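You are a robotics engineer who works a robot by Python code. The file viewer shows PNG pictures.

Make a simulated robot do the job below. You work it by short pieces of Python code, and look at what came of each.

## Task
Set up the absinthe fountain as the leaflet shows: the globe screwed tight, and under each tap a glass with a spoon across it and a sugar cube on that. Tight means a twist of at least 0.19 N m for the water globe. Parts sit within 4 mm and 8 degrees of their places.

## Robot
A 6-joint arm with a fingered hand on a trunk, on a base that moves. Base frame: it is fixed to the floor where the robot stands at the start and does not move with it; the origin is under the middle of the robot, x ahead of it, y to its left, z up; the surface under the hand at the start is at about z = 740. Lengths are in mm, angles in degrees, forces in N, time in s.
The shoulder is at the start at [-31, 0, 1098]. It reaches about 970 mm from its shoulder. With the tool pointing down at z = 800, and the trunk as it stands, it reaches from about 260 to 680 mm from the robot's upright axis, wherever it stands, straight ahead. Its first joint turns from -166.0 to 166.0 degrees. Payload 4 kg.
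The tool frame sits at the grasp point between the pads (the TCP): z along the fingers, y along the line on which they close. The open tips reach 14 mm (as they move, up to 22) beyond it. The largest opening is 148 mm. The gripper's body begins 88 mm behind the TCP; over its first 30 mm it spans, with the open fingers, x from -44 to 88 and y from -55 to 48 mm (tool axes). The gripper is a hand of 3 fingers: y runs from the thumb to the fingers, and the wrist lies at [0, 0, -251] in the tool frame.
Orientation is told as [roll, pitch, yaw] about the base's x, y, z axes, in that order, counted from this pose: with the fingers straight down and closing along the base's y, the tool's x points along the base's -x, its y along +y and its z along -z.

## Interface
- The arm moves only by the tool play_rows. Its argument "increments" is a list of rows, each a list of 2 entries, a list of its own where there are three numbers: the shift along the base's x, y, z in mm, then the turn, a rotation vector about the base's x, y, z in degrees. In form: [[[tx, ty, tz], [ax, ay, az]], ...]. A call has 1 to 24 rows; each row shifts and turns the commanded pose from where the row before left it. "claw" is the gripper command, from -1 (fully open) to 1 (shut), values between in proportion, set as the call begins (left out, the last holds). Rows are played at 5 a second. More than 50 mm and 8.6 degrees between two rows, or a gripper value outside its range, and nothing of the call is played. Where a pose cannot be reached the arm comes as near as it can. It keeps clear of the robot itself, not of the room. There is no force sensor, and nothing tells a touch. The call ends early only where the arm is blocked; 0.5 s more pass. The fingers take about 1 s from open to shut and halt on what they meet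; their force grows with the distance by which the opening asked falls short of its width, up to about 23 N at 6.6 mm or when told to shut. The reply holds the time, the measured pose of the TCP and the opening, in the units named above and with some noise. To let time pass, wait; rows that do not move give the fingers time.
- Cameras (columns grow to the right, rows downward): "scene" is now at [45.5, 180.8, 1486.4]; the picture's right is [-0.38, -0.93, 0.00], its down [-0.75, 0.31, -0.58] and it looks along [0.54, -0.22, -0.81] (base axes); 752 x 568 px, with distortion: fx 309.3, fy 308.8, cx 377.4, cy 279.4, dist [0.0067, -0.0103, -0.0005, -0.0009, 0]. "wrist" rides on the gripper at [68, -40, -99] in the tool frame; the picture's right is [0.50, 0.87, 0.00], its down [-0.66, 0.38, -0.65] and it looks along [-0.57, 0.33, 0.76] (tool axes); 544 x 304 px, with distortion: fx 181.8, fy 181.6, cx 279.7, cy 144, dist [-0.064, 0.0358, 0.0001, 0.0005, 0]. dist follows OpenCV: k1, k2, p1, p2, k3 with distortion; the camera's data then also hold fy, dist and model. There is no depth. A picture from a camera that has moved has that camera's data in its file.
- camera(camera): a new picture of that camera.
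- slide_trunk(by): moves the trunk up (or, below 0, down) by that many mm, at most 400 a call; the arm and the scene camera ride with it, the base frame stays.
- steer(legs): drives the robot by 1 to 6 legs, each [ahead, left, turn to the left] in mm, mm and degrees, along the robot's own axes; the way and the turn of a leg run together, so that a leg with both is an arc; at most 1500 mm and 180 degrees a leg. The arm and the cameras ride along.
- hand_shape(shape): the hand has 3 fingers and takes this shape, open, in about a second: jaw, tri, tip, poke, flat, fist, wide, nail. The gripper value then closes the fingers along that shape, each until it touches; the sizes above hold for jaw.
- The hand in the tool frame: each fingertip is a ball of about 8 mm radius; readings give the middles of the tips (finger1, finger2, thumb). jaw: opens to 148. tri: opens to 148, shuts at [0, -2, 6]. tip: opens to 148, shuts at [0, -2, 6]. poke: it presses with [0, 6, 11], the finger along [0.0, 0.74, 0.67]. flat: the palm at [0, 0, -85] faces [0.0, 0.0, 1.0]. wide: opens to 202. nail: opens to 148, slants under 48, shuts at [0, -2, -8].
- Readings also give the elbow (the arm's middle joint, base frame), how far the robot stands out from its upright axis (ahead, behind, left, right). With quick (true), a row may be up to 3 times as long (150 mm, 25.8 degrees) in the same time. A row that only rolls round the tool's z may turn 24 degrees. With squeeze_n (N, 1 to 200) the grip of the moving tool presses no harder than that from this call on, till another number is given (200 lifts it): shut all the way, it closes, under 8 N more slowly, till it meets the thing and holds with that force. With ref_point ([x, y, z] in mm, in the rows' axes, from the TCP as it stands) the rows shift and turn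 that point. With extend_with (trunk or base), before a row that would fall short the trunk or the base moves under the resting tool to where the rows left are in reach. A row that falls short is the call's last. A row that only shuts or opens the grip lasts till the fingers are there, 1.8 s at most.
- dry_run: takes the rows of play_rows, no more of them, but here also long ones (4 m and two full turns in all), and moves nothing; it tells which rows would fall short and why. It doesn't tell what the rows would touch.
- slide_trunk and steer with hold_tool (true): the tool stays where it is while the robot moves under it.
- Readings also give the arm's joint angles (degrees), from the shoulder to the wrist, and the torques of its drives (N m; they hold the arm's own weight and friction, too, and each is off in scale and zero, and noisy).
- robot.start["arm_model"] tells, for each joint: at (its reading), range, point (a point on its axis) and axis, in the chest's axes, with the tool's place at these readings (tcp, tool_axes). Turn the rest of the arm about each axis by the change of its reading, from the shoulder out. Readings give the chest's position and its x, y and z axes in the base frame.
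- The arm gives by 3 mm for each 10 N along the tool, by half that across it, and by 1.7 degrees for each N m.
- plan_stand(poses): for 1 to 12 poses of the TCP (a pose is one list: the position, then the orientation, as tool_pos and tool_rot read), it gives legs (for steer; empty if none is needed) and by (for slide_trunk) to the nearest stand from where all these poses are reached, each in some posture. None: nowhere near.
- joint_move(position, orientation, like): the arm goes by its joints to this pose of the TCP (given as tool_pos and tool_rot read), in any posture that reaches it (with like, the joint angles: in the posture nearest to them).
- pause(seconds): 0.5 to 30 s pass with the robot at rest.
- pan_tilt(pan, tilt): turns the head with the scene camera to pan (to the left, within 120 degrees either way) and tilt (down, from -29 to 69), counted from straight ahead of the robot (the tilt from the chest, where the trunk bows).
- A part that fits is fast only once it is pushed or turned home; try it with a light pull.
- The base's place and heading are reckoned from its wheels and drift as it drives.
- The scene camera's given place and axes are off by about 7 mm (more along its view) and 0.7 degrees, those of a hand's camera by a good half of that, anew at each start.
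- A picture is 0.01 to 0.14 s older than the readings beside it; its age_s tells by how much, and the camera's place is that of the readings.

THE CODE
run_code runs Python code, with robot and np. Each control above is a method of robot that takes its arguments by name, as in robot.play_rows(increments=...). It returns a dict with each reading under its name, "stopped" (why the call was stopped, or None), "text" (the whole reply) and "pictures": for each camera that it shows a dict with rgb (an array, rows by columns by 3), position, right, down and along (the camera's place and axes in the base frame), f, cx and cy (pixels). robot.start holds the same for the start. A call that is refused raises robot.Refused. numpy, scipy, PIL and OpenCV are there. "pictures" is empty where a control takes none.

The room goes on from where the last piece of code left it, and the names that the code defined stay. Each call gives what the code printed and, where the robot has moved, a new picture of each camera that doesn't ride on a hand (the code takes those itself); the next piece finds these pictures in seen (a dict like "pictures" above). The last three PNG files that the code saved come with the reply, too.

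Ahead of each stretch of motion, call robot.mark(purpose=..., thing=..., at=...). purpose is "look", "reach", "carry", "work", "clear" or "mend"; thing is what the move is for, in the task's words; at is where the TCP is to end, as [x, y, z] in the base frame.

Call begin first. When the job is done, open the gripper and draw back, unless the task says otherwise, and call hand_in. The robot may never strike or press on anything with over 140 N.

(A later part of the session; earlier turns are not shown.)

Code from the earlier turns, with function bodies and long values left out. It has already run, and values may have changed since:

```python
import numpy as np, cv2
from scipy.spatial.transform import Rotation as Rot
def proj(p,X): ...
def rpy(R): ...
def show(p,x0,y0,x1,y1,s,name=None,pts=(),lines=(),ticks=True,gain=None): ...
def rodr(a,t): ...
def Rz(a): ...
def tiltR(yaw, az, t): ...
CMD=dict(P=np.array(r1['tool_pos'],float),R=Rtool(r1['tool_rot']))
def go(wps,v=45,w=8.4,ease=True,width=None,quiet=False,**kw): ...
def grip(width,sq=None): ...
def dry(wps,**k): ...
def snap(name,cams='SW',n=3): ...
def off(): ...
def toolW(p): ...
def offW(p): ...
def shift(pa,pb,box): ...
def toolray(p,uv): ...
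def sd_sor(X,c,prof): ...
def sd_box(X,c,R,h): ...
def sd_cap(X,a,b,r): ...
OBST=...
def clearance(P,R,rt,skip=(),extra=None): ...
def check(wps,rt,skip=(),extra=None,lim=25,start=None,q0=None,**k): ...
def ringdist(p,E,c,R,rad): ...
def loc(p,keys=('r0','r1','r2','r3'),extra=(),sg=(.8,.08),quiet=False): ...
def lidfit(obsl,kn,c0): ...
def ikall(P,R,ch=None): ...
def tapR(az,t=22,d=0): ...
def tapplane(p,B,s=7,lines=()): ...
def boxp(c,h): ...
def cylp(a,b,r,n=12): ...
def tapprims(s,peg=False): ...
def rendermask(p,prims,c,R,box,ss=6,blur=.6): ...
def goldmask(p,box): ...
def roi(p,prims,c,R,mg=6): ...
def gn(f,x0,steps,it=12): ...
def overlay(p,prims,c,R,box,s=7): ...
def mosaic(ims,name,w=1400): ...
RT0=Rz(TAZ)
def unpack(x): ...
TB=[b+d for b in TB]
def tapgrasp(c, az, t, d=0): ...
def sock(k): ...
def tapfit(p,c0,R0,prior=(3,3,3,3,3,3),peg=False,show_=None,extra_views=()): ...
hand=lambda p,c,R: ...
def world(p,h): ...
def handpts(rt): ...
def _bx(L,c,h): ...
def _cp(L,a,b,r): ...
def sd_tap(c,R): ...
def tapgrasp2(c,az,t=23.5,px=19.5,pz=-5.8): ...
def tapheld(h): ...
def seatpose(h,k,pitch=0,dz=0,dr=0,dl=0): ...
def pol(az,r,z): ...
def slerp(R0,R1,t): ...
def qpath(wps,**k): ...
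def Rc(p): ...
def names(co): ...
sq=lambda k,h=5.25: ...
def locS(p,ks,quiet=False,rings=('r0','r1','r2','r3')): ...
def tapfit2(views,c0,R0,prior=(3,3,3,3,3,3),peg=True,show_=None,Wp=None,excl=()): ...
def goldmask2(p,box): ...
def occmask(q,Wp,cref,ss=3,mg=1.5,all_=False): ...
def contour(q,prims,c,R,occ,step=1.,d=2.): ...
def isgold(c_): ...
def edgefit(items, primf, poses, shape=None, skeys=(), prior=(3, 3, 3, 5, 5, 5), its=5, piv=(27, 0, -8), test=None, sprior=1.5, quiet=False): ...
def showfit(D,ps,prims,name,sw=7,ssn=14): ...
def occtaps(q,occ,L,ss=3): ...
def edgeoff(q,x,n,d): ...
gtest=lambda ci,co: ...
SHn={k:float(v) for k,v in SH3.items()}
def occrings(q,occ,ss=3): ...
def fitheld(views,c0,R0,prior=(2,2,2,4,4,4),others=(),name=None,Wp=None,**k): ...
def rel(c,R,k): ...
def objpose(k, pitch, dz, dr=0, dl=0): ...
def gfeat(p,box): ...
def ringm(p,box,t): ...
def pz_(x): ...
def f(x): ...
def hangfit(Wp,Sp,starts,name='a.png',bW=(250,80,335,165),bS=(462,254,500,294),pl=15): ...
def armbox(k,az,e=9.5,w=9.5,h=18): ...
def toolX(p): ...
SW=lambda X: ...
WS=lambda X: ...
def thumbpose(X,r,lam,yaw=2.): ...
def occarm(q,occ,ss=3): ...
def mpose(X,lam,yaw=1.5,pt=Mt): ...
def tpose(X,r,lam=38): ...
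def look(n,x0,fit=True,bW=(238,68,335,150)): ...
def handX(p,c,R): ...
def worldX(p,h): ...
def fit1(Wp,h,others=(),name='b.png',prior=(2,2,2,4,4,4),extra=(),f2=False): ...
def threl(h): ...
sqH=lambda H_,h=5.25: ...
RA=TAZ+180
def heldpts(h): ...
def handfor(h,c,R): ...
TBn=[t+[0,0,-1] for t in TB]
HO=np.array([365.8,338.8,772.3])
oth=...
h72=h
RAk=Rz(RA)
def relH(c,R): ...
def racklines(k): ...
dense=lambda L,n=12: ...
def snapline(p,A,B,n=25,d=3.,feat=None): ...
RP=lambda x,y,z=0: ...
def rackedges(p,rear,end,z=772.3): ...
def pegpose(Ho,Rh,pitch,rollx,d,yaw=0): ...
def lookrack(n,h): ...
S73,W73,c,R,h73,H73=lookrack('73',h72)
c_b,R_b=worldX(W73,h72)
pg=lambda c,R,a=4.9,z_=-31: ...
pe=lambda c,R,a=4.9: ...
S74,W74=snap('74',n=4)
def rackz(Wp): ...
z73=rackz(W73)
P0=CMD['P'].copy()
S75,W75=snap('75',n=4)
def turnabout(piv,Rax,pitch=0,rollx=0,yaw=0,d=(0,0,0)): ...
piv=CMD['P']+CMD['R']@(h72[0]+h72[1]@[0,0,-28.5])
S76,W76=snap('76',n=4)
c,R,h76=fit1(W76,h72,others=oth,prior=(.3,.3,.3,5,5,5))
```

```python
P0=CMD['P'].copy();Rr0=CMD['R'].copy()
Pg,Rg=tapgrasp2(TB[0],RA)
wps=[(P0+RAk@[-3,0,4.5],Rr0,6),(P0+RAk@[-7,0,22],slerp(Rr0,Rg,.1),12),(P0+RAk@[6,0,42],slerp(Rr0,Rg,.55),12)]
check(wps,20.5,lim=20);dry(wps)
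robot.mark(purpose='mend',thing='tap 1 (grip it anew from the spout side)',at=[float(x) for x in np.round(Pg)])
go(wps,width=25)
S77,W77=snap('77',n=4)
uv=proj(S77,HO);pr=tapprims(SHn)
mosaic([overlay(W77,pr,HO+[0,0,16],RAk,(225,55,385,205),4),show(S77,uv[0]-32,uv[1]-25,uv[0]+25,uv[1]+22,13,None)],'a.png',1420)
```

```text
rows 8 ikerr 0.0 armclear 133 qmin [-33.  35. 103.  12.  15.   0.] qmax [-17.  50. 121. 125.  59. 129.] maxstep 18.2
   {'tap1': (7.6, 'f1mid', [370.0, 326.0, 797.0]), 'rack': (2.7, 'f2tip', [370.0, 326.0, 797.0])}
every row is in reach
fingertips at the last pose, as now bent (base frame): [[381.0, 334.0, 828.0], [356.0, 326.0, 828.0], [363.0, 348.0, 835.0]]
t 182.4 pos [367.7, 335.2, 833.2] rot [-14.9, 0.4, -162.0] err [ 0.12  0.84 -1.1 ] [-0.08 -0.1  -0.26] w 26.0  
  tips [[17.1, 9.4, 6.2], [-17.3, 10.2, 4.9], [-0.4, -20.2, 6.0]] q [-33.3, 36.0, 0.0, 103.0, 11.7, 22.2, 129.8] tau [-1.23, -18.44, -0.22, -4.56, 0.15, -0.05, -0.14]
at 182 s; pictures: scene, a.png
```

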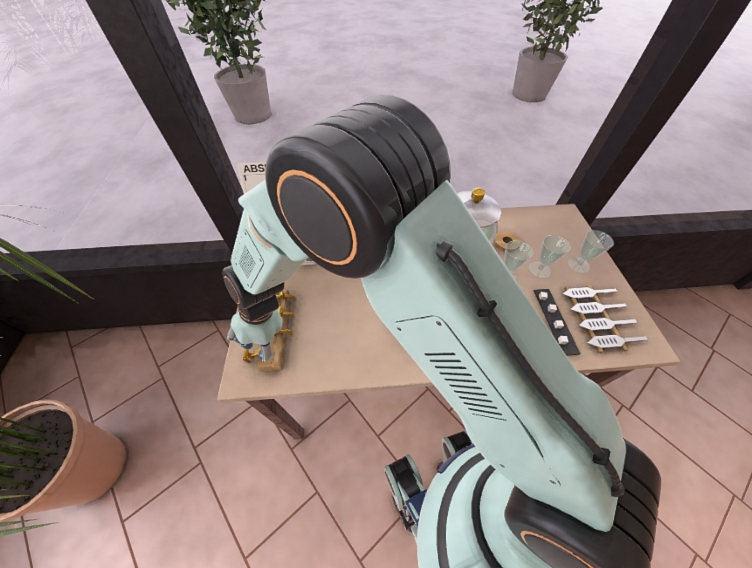

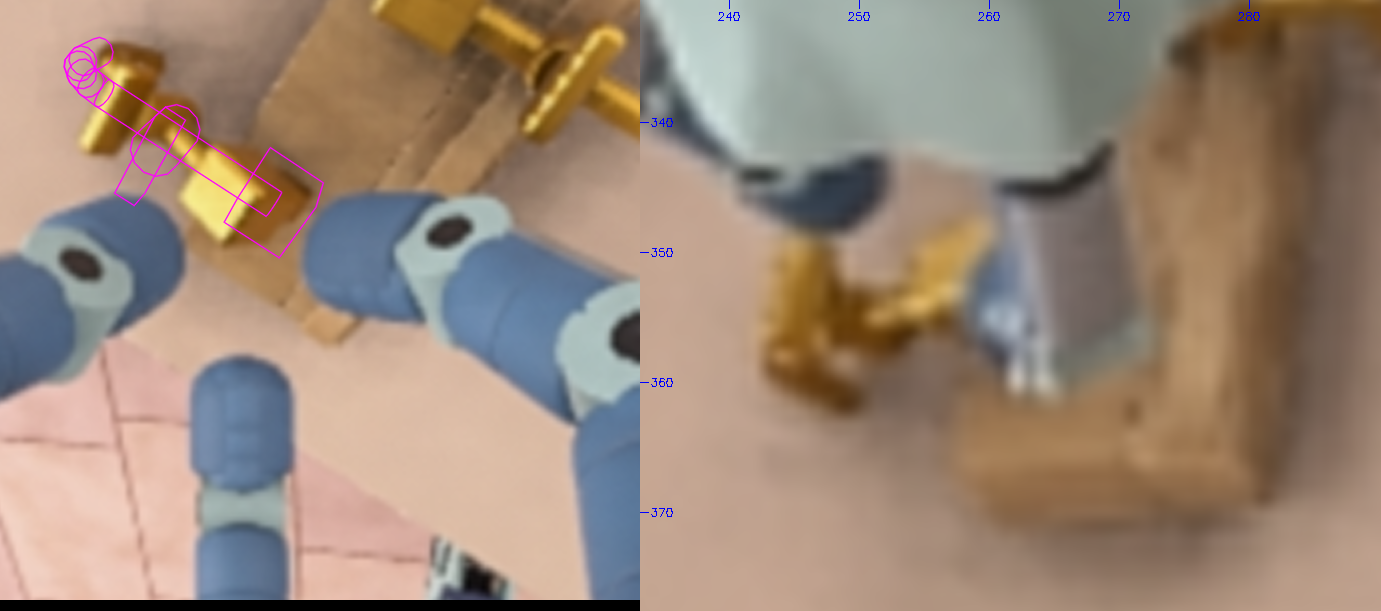

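```python
S78,W78=snap('78',n=4);print(shift(W77,W78,(243,62,300,115)))
def t1ref(Wp):
    ps,s=edgefit([(Wp,0,occmask(Wp,Wp,TB[1]))],lambda s:tapprims(s),[(TBn[1]+RT0@[1,-1,0],RT0@Rz(5))],SHn,prior=(2,2,2,2,1,2),test=gtest,piv=(0,0,-8),quiet=True)
    return ps[0][0]
t1=t1ref(W78);Hn=t1+RAk@[-0.4,54.6,-16.1];print('hole',((Hn-HO)@RAk).round(1))
best=[]
for pit,d in ((12,6),(20,5),(28,4)):
    R0=RAk@rodr([0,1,0],np.radians(pit));c0=Hn+RAk@[5.3,0,0]-R0@[4.75,0,-31+d]
    for i in range(2):
        ps,s=edgefit([(W78,0,occmask(W78,W78,c0,all_=True))],lambda s:tapprims(s),[(c0,R0)],SHn,prior=(2,1,2,3,8,3),test=lambda ci,co:(ci>45)&(ci-co>30),piv=(0,0,-26),quiet=i==0);c0,R0=ps[0]
    print('angles',Rot.from_matrix(RAk.T@R0).as_euler('yxz',degrees=True).round(1),'peg tip rel hole',((c0+R0@[0,0,-31]-Hn)@RAk).round(1));best.append((sum(len(d_[2]) for d_ in edgefit.D),c0,R0))
n_,c78,R78=max(best,key=lambda a:a[0]);pr=tapprims(SHn,True)
mosaic([show(W78,235,55,315,125,8.5,None),overlay(W78,pr,c78,R78,(235,55,315,125),8.5),overlay(S78,pr,c78,R78,(236,340,276,370),17)],'a.png',1420)
```

```text
[0.01 0.  ]
hole [-2.3  0.2 -0.3]
 d [ 0.84 -0.31  0.14 -1.82  4.28  0.33] sd [0.29 0.2  0.46 0.4  0.24 0.16]
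 n [185] rms 0.67
angles [30.2  2.8 -1. ] peg tip rel hole [-2.4  0.3 -2.8]
 d [-1.13 -0.72  2.12 -0.26  1.57  0.23] sd [0.31 0.21 0.42 0.4  0.24 0.16]
 n [186] rms 0.60
angles [30.9  2.7 -0.7] peg tip rel hole [-2.4 -0.2 -1.5]
 d [-0.11 -0.06  0.07  0.15 -0.06  0.03] sd [0.35 0.23 0.42 0.41 0.24 0.16]
 n [188] rms 0.61
angles [32.   2.  -0.1] peg tip rel hole [-2.2 -0.7 -0.7]
at 182 s; pictures: a.png
```

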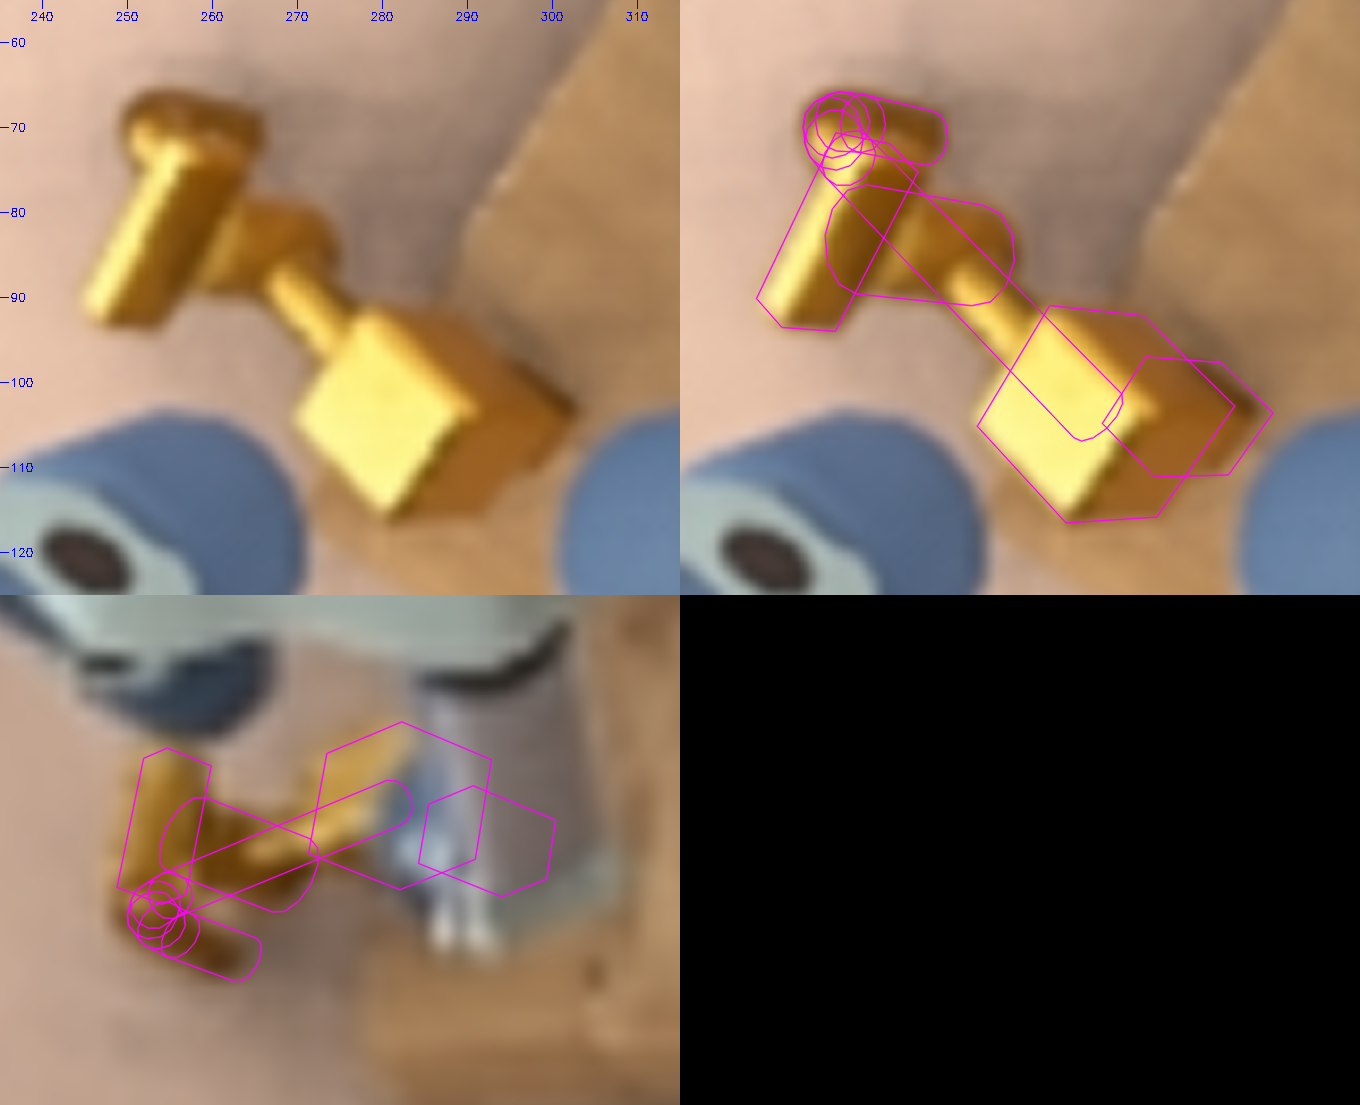

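```python
R78p=RAk@Rot.from_euler('yxz',[32.3,1,-0.5],degrees=True).as_matrix();c78p=Hn+RAk@[-2.1,-0.1,-2.1]-R78p@[0,0,-31]
dW=toolW(W78)[0]-CMD['P'];print('offW',dW@RAk,'off',off()@RAk)
Rl=R78p@tiltR(90,0,-58);Pp=c78p+R78p@[-0.5,0,-5.0]-Rl@[0,7.7,5.7]-dW
OBST['tap0']=sd_tap(c78p-dW+R78p@[0,0,0.5],R78p)
print(rpy(Rl),Pp,ikall(Pp,Rl))
pre=Pp-Rl[:,2]*9
wps=[(pre,Rl,7),(Pp,Rl,4.5)]
check(wps,23,lim=20)
robot.mark(purpose='mend',thing='tap 1 (right it and push it fully into its rack hole)',at=[float(x) for x in np.round(Pp)])
go(wps,v=7,w=3,ease=False,width=30)
W79=snap('79','W',4)
t1=t1ref(W79);Hn79=t1+RAk@[-0.4,54.6,-16.1]
c0=c78p+Hn79-Hn
ps,s=edgefit([(W79,0,occmask(W79,W79,c0))],lambda s:tapprims(s),[(c0,R78p)],SHn,prior=(1,1,.6,2,2,2),test=lambda ci,co:(ci>45)&(ci-co>30),piv=(0,0,-8));c,R=ps[0]
tp_,R_=toolW(W79);print('pair line in tap',((tp_+R_@[0,7.7,5.7]-c)@R).round(1),'by tap1',((tp_+R_@[0,7.7,5.7]-c0)@R78p).round(1))
showfit(edgefit.D,ps,tapprims(s,True),'a.png',sw=8)
```

```text
offW [ 2.   -0.72 -0.25] off [ 0.76 -0.38 -1.1 ]
[ -25.7   -1.  -161.8] [361.95 349.67 800.87] [-30.  40. 106.  62.  15.  78.]
rows 8 ikerr 0.0 armclear 242 qmin [-32.  36. 104.  20.  15.  78.] qmax [-30.  40. 107.  62.  20. 121.] maxstep 12.2
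   {'tap1': (5.7, 'f1mid', [362.0, 350.0, 801.0]), 'rack': (10.1, 'f1tip', [362.0, 350.0, 801.0]), 'tap0': (3.7, 'f2tip', [363.0, 348.0, 804.0])}
t 184.1 pos [361.5, 348.8, 800.7] rot [-25.6, -1.1, -161.8] err [-0.48 -0.86 -0.2 ] [-0.08  0.07 -0.02] w 30.9  
  tips [[19.0, 11.1, 5.3], [-19.0, 11.0, 5.2], [0.5, -23.2, 5.9]] q [-30.2, 40.2, 0.0, 106.2, 61.8, 15.5, 78.3] tau [-1.22, -19.3, -0.62, -4.82, 0.13, 0.17, -0.15]
 d [-1.01 -0.54 -1.7   1.52 -1.48  0.55] sd [0.23 0.22 0.3  0.58 0.2  0.19]
 n [181] rms 0.63
pair line in tap [-1.7  1.5 -6.2] by tap1 [-2.8  0.9 -7.9]
at 184 s; pictures: scene, a.png
```

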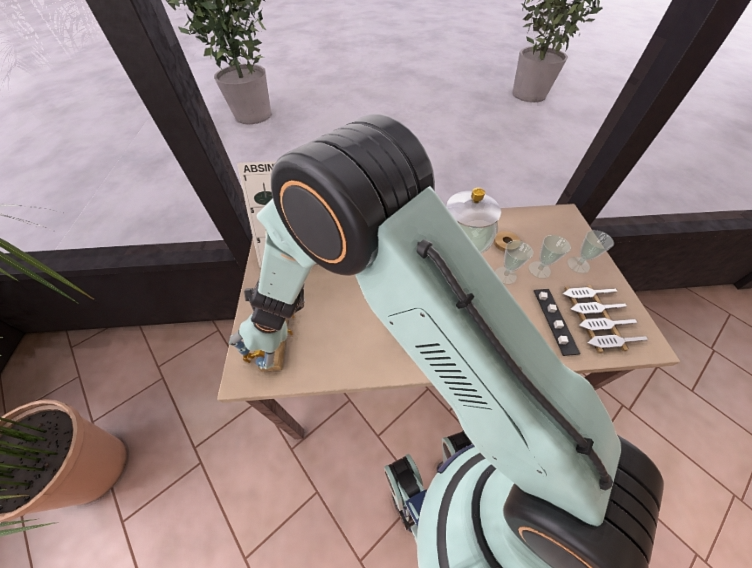

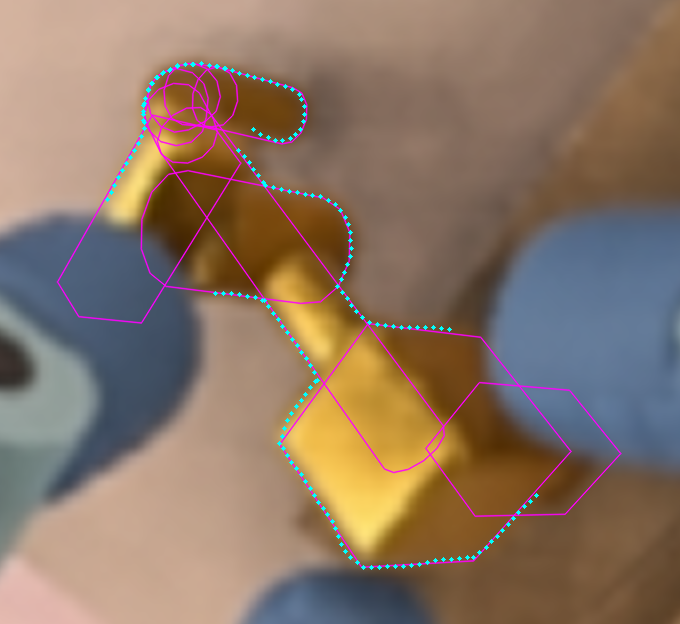

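```python
go([(CMD['P']+R78p@[1.5,-1.2,2.1],None,5)],v=5,ease=False,width=0,squeeze_n=7.5)
grip(0)
W80=snap('80','W',4)
def rackfit(Wp,c0,R0,prior=(1,1,.6,3,3,3),name='a.png'):
    t1=t1ref(Wp);Hx=t1+RAk@[-0.4,54.6,-16.1]
    for i in range(2):
        ps,s=edgefit([(Wp,0,occmask(Wp,Wp,c0))],lambda s:tapprims(s),[(c0,R0)],SHn,prior=prior,test=lambda ci,co:(ci>45)&(ci-co>30),piv=(0,0,-8),quiet=True);c0,R0=ps[0]
    tp_,R_=toolW(Wp)
    # the block is centred between the two fingers: that fixes the depth along the line of sight
    mid=tp_+R_@(Wp['tips'][0]+Wp['tips'][1])/2;v=c0+R0@[0,0,-8]-Wp['position'];v/=np.linalg.norm(v);e=((mid-c0)@R0)[1]/(v@R0[:,1]);cs=c0+v*e*.6
    print('depth fix %.1f'%e,'tips in tap',[((tp_+R_@t_-cs)@R0).round(1) for t_ in Wp['tips']])
    print('angles',Rot.from_matrix(RAk.T@R0).as_euler('yxz',degrees=True).round(1),'peg tip rel hole',((cs+R0@[0,0,-31]-Hx)@RAk).round(1))
    showfit(edgefit.D,ps,tapprims(s,True),name,sw=8)
    return cs,R0,Hx
c,R,Hx=rackfit(W80,c+toolW(W80)[0]-CMD['P']-offW(W80),R)
```

```text
t 184.8 pos [362.3, 351.7, 803.1] rot [-25.6, -1.1, -161.8] err [-0.08 -0.66  1.2 ] [-0.08  0.07 -0.02] w 17.8  
  tips [[14.9, 9.1, 6.3], [-15.1, 9.4, 6.7], [-0.4, -16.0, 6.2]] q [-30.3, 40.3, 0.0, 105.6, 60.2, 15.7, 80.0] tau [-1.05, -19.12, -0.1, -4.57, 0.14, 0.19, -0.08]
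t 185.5 pos [362.3, 351.7, 803.1] rot [-25.6, -1.1, -161.8] err [-0.08 -0.66  1.2 ] [-0.08  0.07 -0.02] w 7.7  
  tips [[14.6, 7.6, 5.5], [-15.1, 9.4, 6.7], [0.1, -5.0, 5.5]] q [-30.3, 40.3, 0.0, 105.5, 60.2, 15.7, 80.0] tau [-1.0, -19.17, -0.53, -4.36, 0.11, 0.1, -0.12]
depth fix -0.6 tips in tap [array([  0.3, -14.9,  -3.8]), array([ 0.6, 14.7, -6.5]), array([ 7.5, -0.3,  6.4])]
angles [30.4  2.2 -0.5] peg tip rel hole [-3.2 -0.4 -2.4]
at 186 s; pictures: scene, a.png
```

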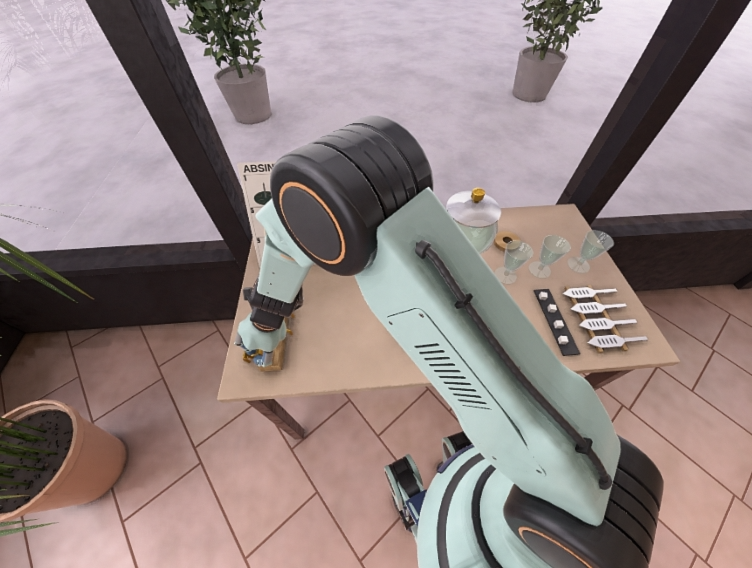

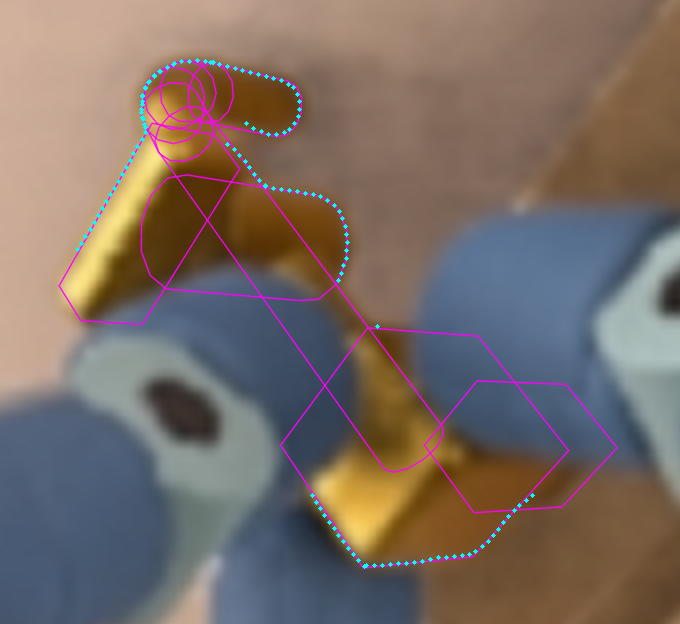

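```python
h80=hand(W80,c,R);cc=CMD['P']+CMD['R']@h80[0];Rcc=CMD['R']@h80[1]
rim=cc+Rcc@[4.75,0,-31+5.3]
def rimpose(p,d,rollx=0,yaw=0):
    Rt=RAk@Rot.from_euler('yxz',[p,rollx,yaw],degrees=True).as_matrix();return handfor(h80,rim-Rt@[4.75,0,-31+d],Rt)
wps=[(*rimpose(22,4.4,1.3),3),(*rimpose(13,4.6,.6),3),(*rimpose(6,6.3),3)]
check(wps,[16.5,16.5,6],skip=('tap0',),lim=12)
go(wps,v=3,w=4,ease=False)
W81=snap('81','W',4)
c,R,Hx=rackfit(W81,*world(W81,h80),prior=(1,1,.6,3,6,3))
```

```text
rows 6 ikerr 0.0 armclear 169 qmin [-29.  40. 108.  75.  16.   7.] qmax [-22.  44. 118. 123.  41.  64.] maxstep 13.6
   {'tap1': (3.0, 'f1mid', [365.0, 340.0, 803.0])}
t 187.3 pos [364.9, 340.4, 805.7] rot [-50.0, 1.2, -161.9] err [-0.58  0.84  2.5 ] [-0.   -0.21 -0.12] w 10.1  
  tips [[13.9, 5.7, 5.4], [-14.3, 6.5, 3.9], [0.2, -4.1, 4.3]] q [-22.0, 43.7, 0.0, 117.6, 123.9, 41.0, 7.3] tau [0.28, -16.57, 0.2, -2.49, 0.15, 0.09, -0.14]
depth fix -1.0 tips in tap [array([  0.7, -14.3,  -3. ]), array([-0.6, 13.9, -3.7]), array([ 4.2, -0.4,  6. ])]
angles [13.8  0.4 -0.3] peg tip rel hole [-3.  -0.1 -2.4]
at 187 s; pictures: scene, a.png
```

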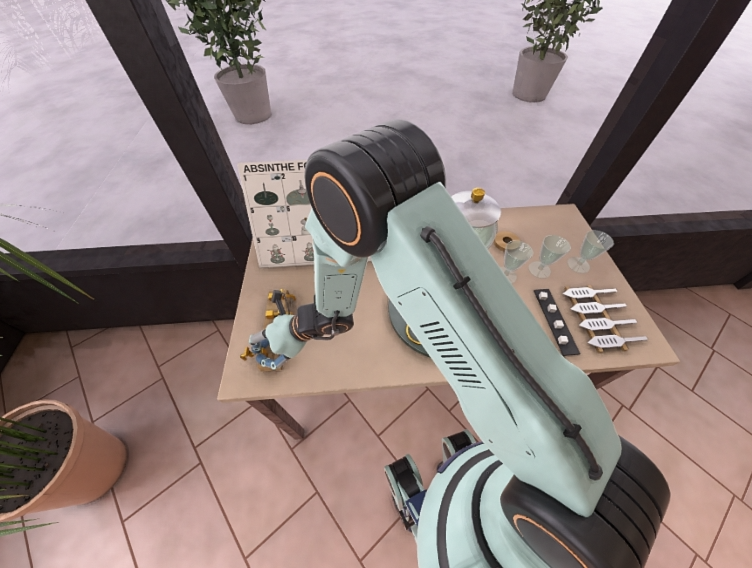

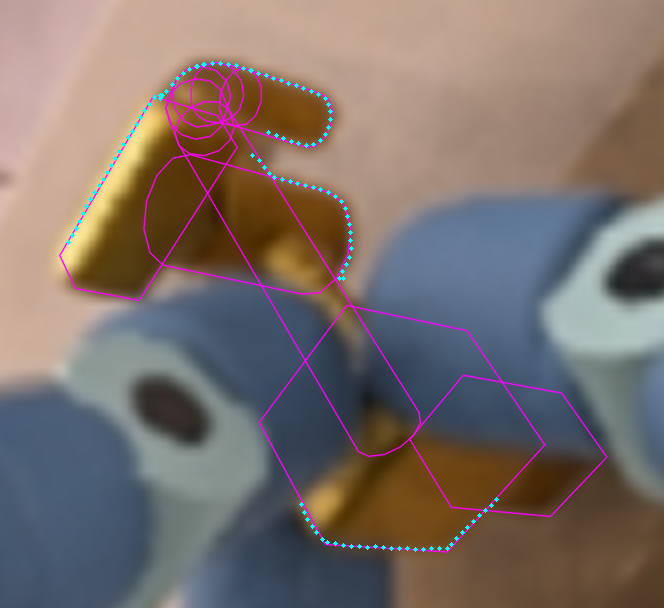

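```python
L=[sqH(Hx),pg(c,R)]+pe(c,R)
mosaic([show(W81,285,118,320,148,20,None,gain=(10,140)),show(W81,285,118,320,148,20,None,gain=(10,140),lines=L),show(W80,285,118,320,148,20,None,gain=(10,170)),show(W78,280,92,315,122,20,None,gain=(10,190),lines=[sqH(Hn)])],'a.png',1420)
show(W81,225,30,430,200,6.5,'b.png',lines=[dense(v+Hx-HO) for k_,v in racklines(dict(xr=-16.,xf=35.,ye=-27.2,r0=19.5,r1=33,rh=2.7,zt=0.,yaw=0.)).items() if k_ in('rear','end','rin','rout','rend')]+[sqH(Hx)]);
```

```text
at 187 s; pictures: a.png, b.png
```

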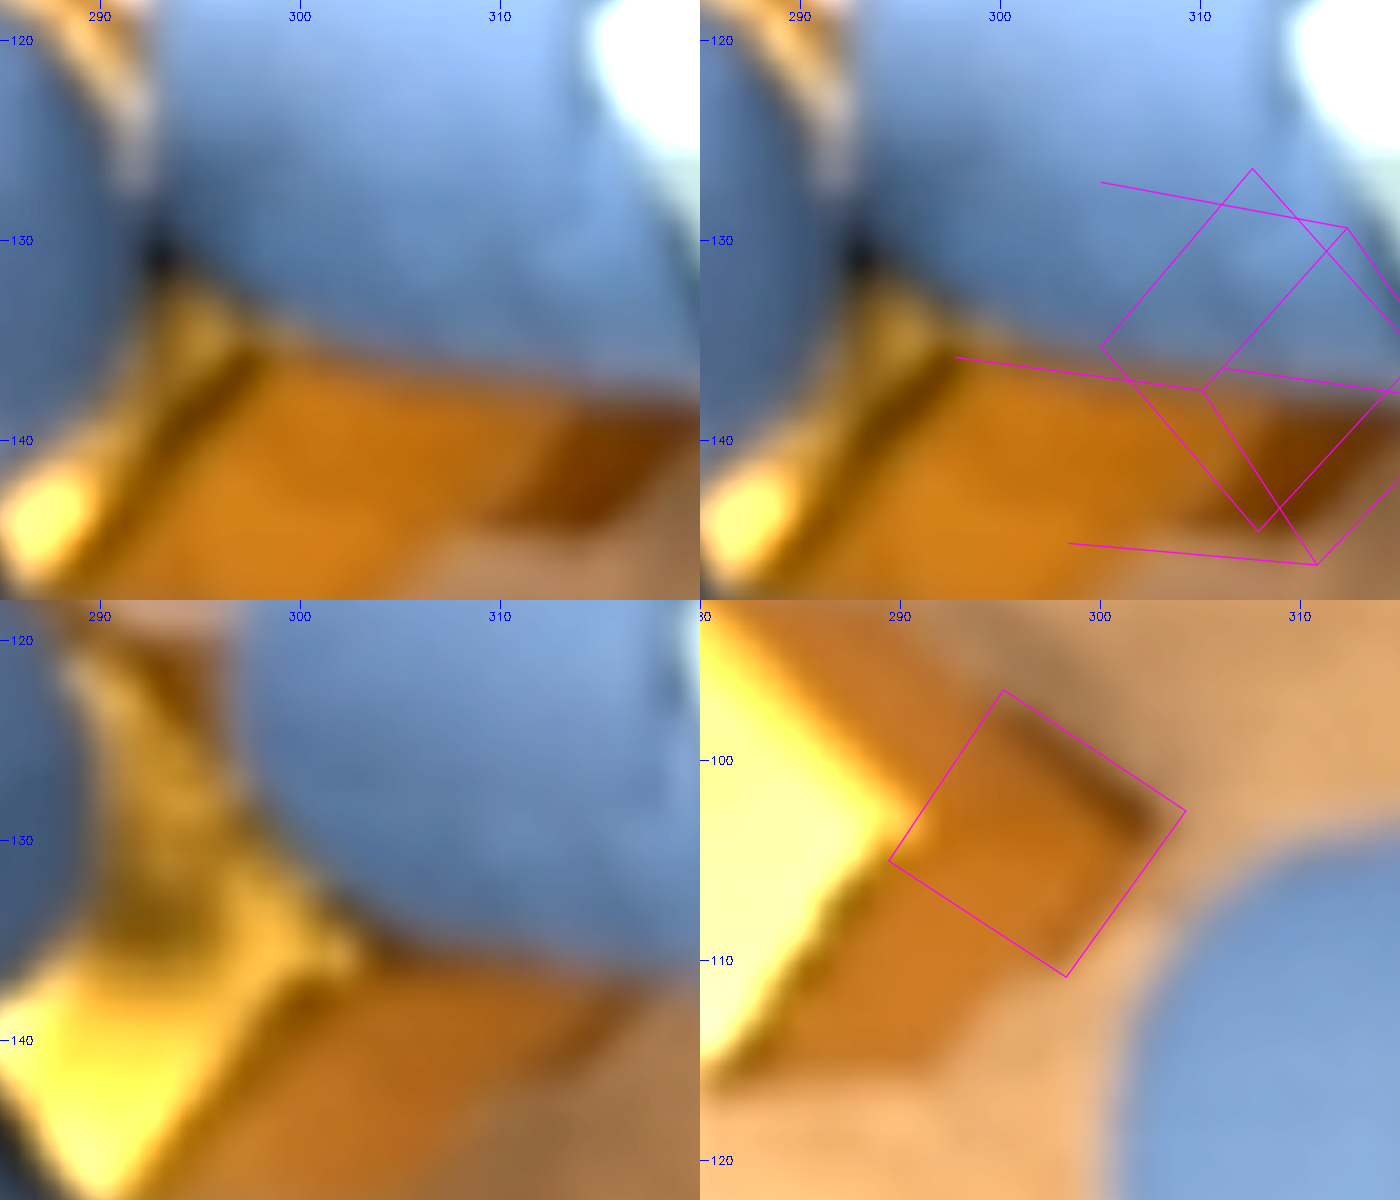

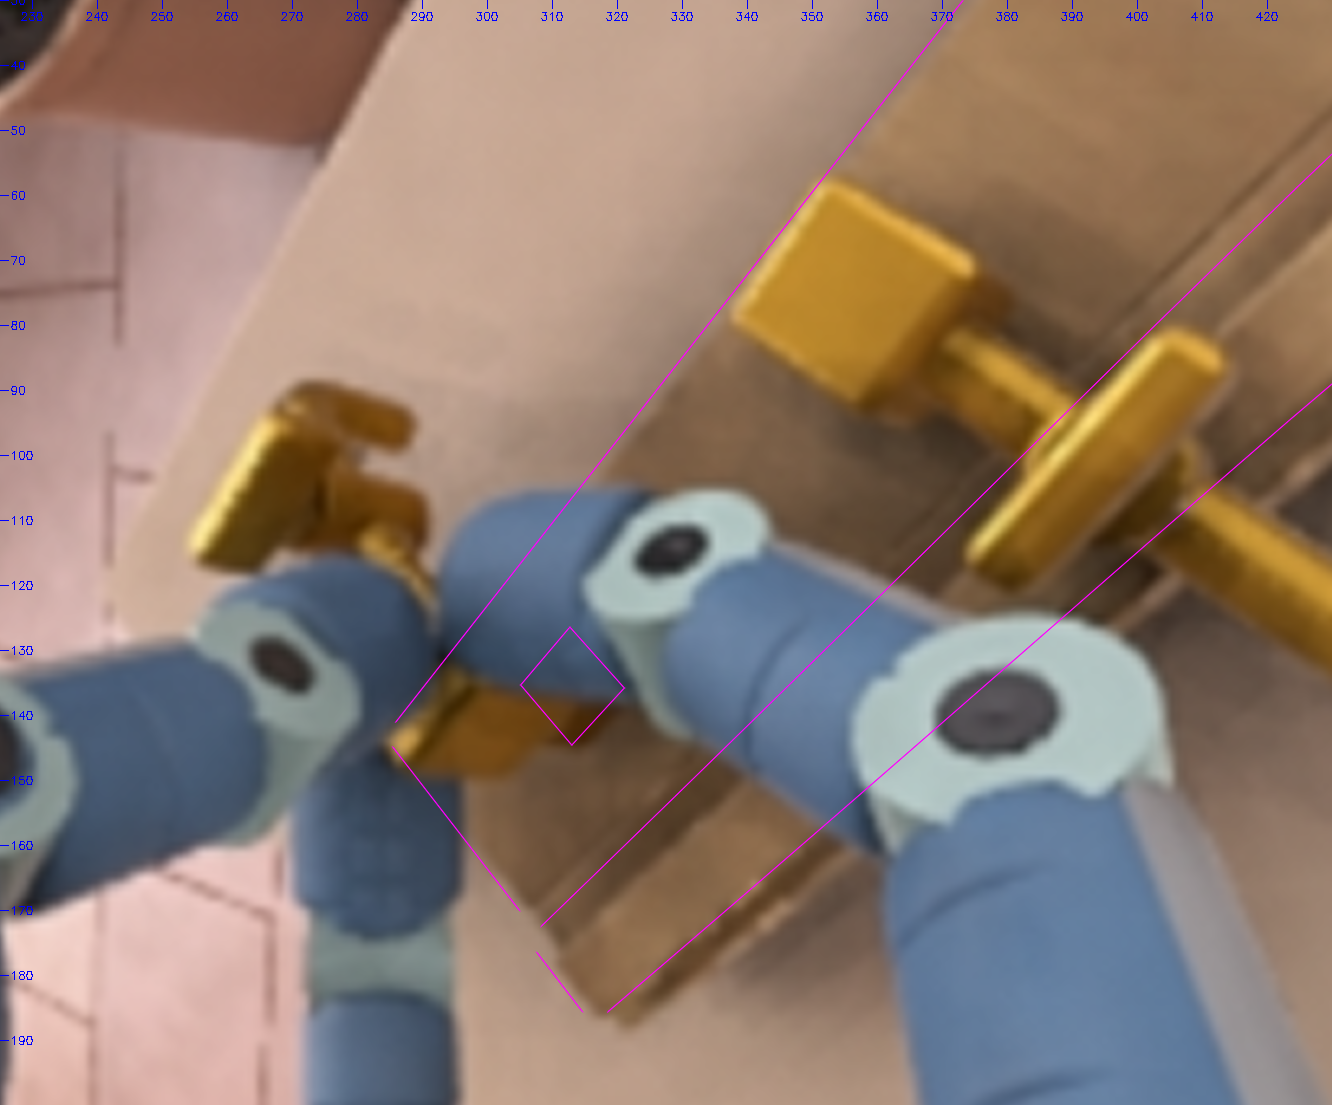

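```python
h81=hand(W81,c,R);z81=rackz(W81)
piv=CMD['P']+CMD['R']@(h81[0]+h81[1]@[0,0,-30])+[0,0,1.5]
wps=[(*turnabout(piv,RAk,-1,0,0,[1.8,0.3,0.4]),1.8),(*turnabout(piv,RAk,-6,0,0,[2.2,0.4,-0.4]),2),(*turnabout(piv,RAk,-9.5,0,0,[2.0,0.4,-1.8]),2)]
check(wps,[16,16,5],skip=('tap0',),lim=12)
go(wps,v=2,w=2.5,ease=False)
W82=snap('82','W',4)
c,R,Hx=rackfit(W82,*world(W82,h81),prior=(1,1,.6,3,6,3),name='b.png')
mosaic([show(W81,285,118,320,148,20,None,gain=(10,140)),show(W82,285,118,320,148,20,None,gain=(10,140)),show(W82,225,30,430,200,4,None)],'a.png',1420)
```

```text
rows 5 ikerr 0.0 armclear 146 qmin [-21.  45. 118. 124.  43.   1.] qmax [-19.  49. 118. 125.  55.   7.] maxstep 3.9
   {'tap1': (3.1, 'f1mid', [365.0, 340.0, 804.0]), 'rack': (9.7, 'f2dist', [366.0, 336.0, 802.0])}
t 188.6 pos [365.6, 335.7, 805.2] rot [-59.7, 0.8, -162.2] err [-0.58 -0.56  3.1 ] [ 0.09  0.18 -0.25] w 10.1  
  tips [[12.7, 4.6, 3.8], [-14.3, 4.8, 4.8], [0.1, -5.5, 3.8]] q [-18.8, 48.4, 0.0, 118.4, 125.5, 54.6, 1.6] tau [0.71, -14.92, -0.5, -1.0, 0.06, -0.44, -0.14]
depth fix 0.2 tips in tap [array([ -0.8, -13.4,  -1.1]), array([ 0.1, 13.5, -2.6]), array([ 3. , -0.5,  7.8])]
angles [ 8.3  1.1 -1.1] peg tip rel hole [-3.1  0.5 -2. ]
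at 189 s; pictures: scene, b.png, a.png
```

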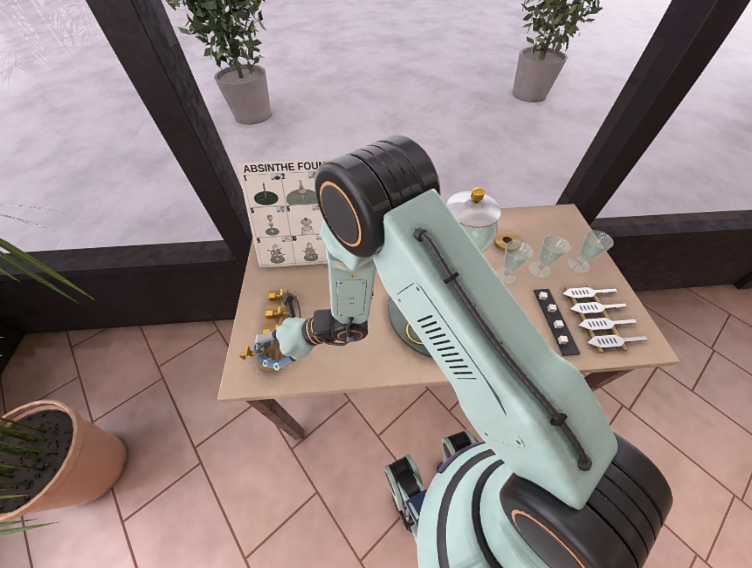

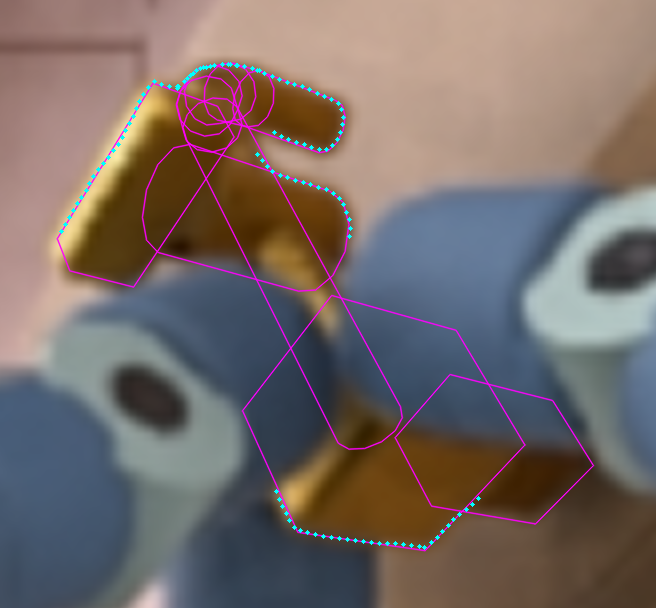

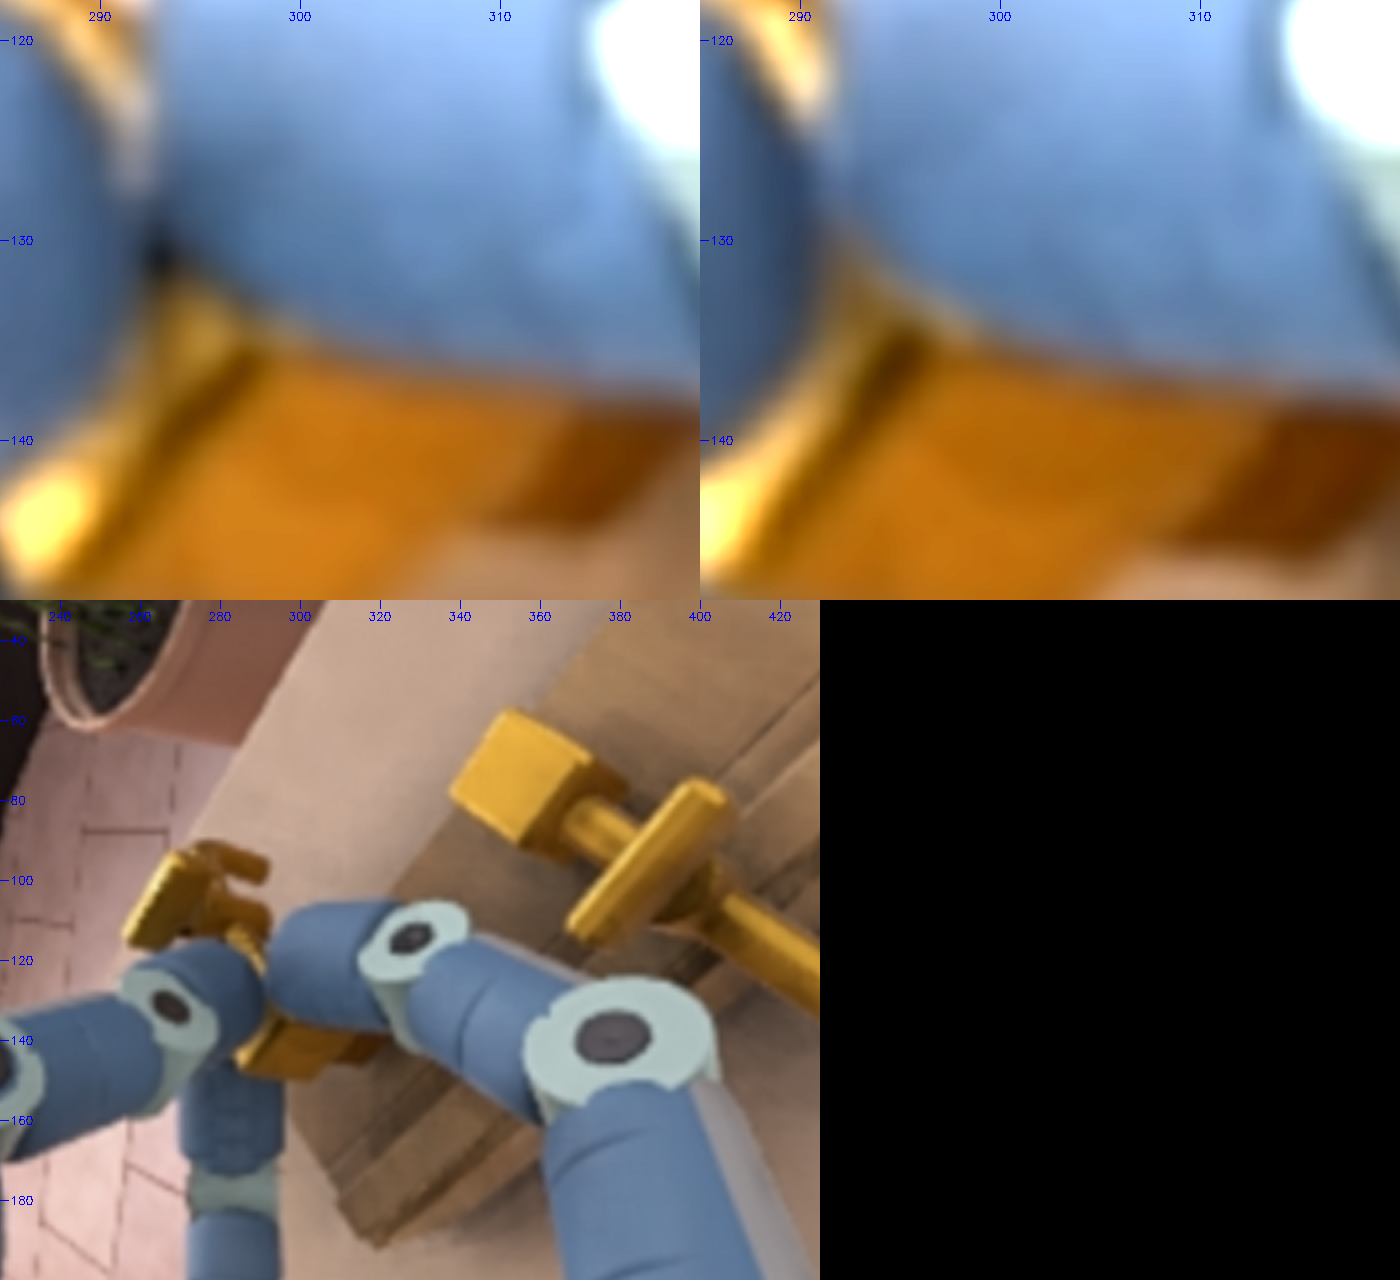

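```python
h82=hand(W82,c,R)
go([(CMD['P']+RAk@[0.2,0,3.4],None,1.7)],v=1.7,ease=False)
S83,W83=snap('83',n=4)
c,R,Hx=rackfit(W83,*world(W83,h82),prior=(1,1,.6,3,6,3),name='b.png')
uv=proj(S83,HO)
mosaic([show(W82,295,122,330,152,20,None,gain=(10,140)),show(W83,295,122,330,152,20,None,gain=(10,140)),show(S83,uv[0]-30,uv[1]-18,uv[0]+15,uv[1]+15,16,None,lines=[sqH(HO)])],'a.png',1420)
```

```text
t 189.6 pos [366.5, 336.0, 805.3] rot [-59.6, 0.7, -162.2] err [ 0.42 -0.46 -0.2 ] [-0.04  0.25 -0.26] w 10.1  
  tips [[13.0, 4.8, 5.2], [-13.9, 5.9, 5.6], [0.1, -5.5, 3.8]] q [-18.8, 48.1, 0.0, 118.5, 125.3, 54.3, 1.9] tau [-0.2, -18.16, -0.05, -2.12, -0.06, 0.5, 0.0]
depth fix -0.8 tips in tap [array([  0.7, -13.6,  -1.5]), array([ 0.9, 13.3, -3.4]), array([ 3.5, -0.4,  8.2])]
angles [ 8.   0.8 -0.8] peg tip rel hole [-2.4  0.2 -2.9]
at 190 s; pictures: scene, b.png, a.png
```

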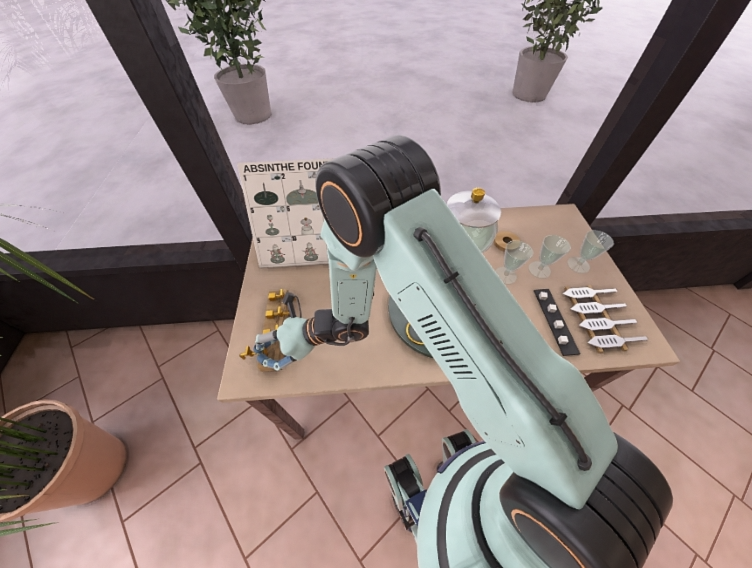

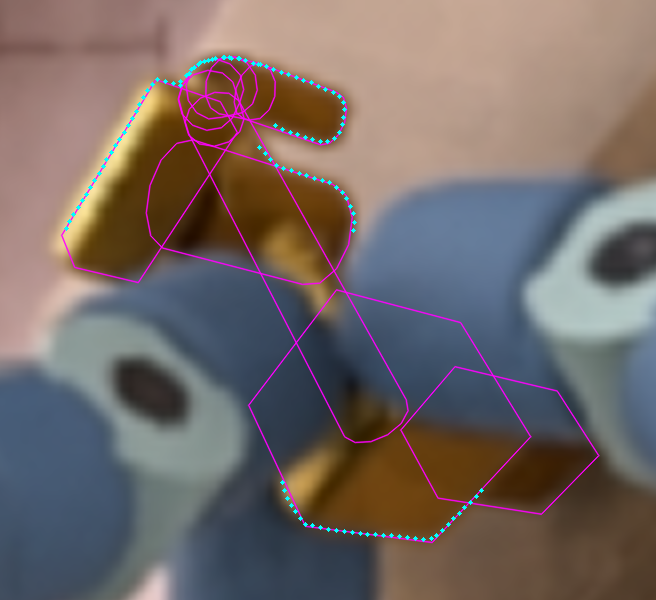

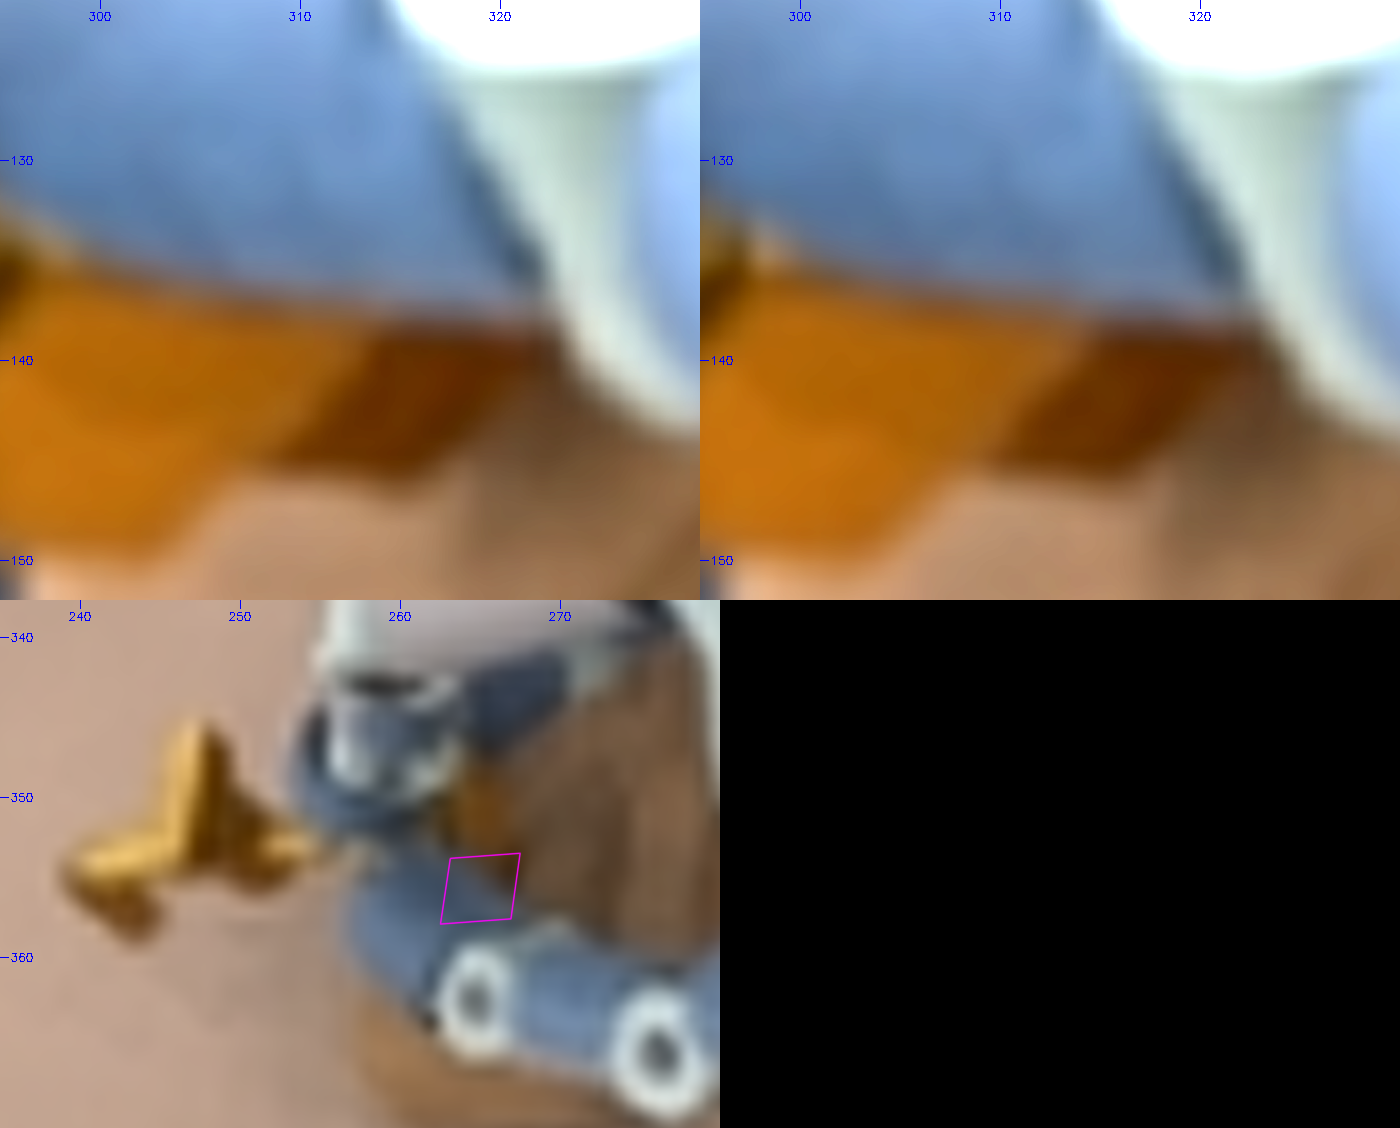

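```python
h83=hand(W83,c,R);P0=CMD['P'].copy()
go([(P0+RAk@[0.5,0,0.9],None,1.1),(P0+RAk@[2.2,0,0.9],None,1.)],v=1,ease=False)
W84=snap('84','W',4)
c,R,Hx=rackfit(W84,*world(W84,h83),prior=(1,1,.6,3,6,3),name='b.png');print('hand moved',rackz(W84)-rackz(W83))
mosaic([show(W83,295,122,330,152,20,None,gain=(10,140)),show(W84,295,122,330,152,20,None,gain=(10,140))],'a.png',1420)
```

```text
t 190.4 pos [366.1, 338.6, 807.6] rot [-59.5, 0.7, -162.2] err [0.72 0.04 1.2 ] [-0.13  0.22 -0.26] w 9.5  
  tips [[12.3, 6.7, 4.6], [-13.8, 7.1, 4.6], [-0.1, -4.3, 4.3]] q [-19.0, 47.9, 0.0, 118.4, 125.3, 54.0, 2.3] tau [-0.78, -19.26, -0.17, -2.6, 0.02, 1.02, -0.05]
depth fix 0.3 tips in tap [array([ -0.5, -13. ,  -2.5]), array([-0.3, 13.1, -3.1]), array([ 3.6, -0.6,  7.7])]
angles [ 8.  -0.  -0.3] peg tip rel hole [-1.2 -0.2 -2.9]
hand moved [ 1.34 -0.13  1.  ]
at 190 s; pictures: scene, b.png, a.png
```

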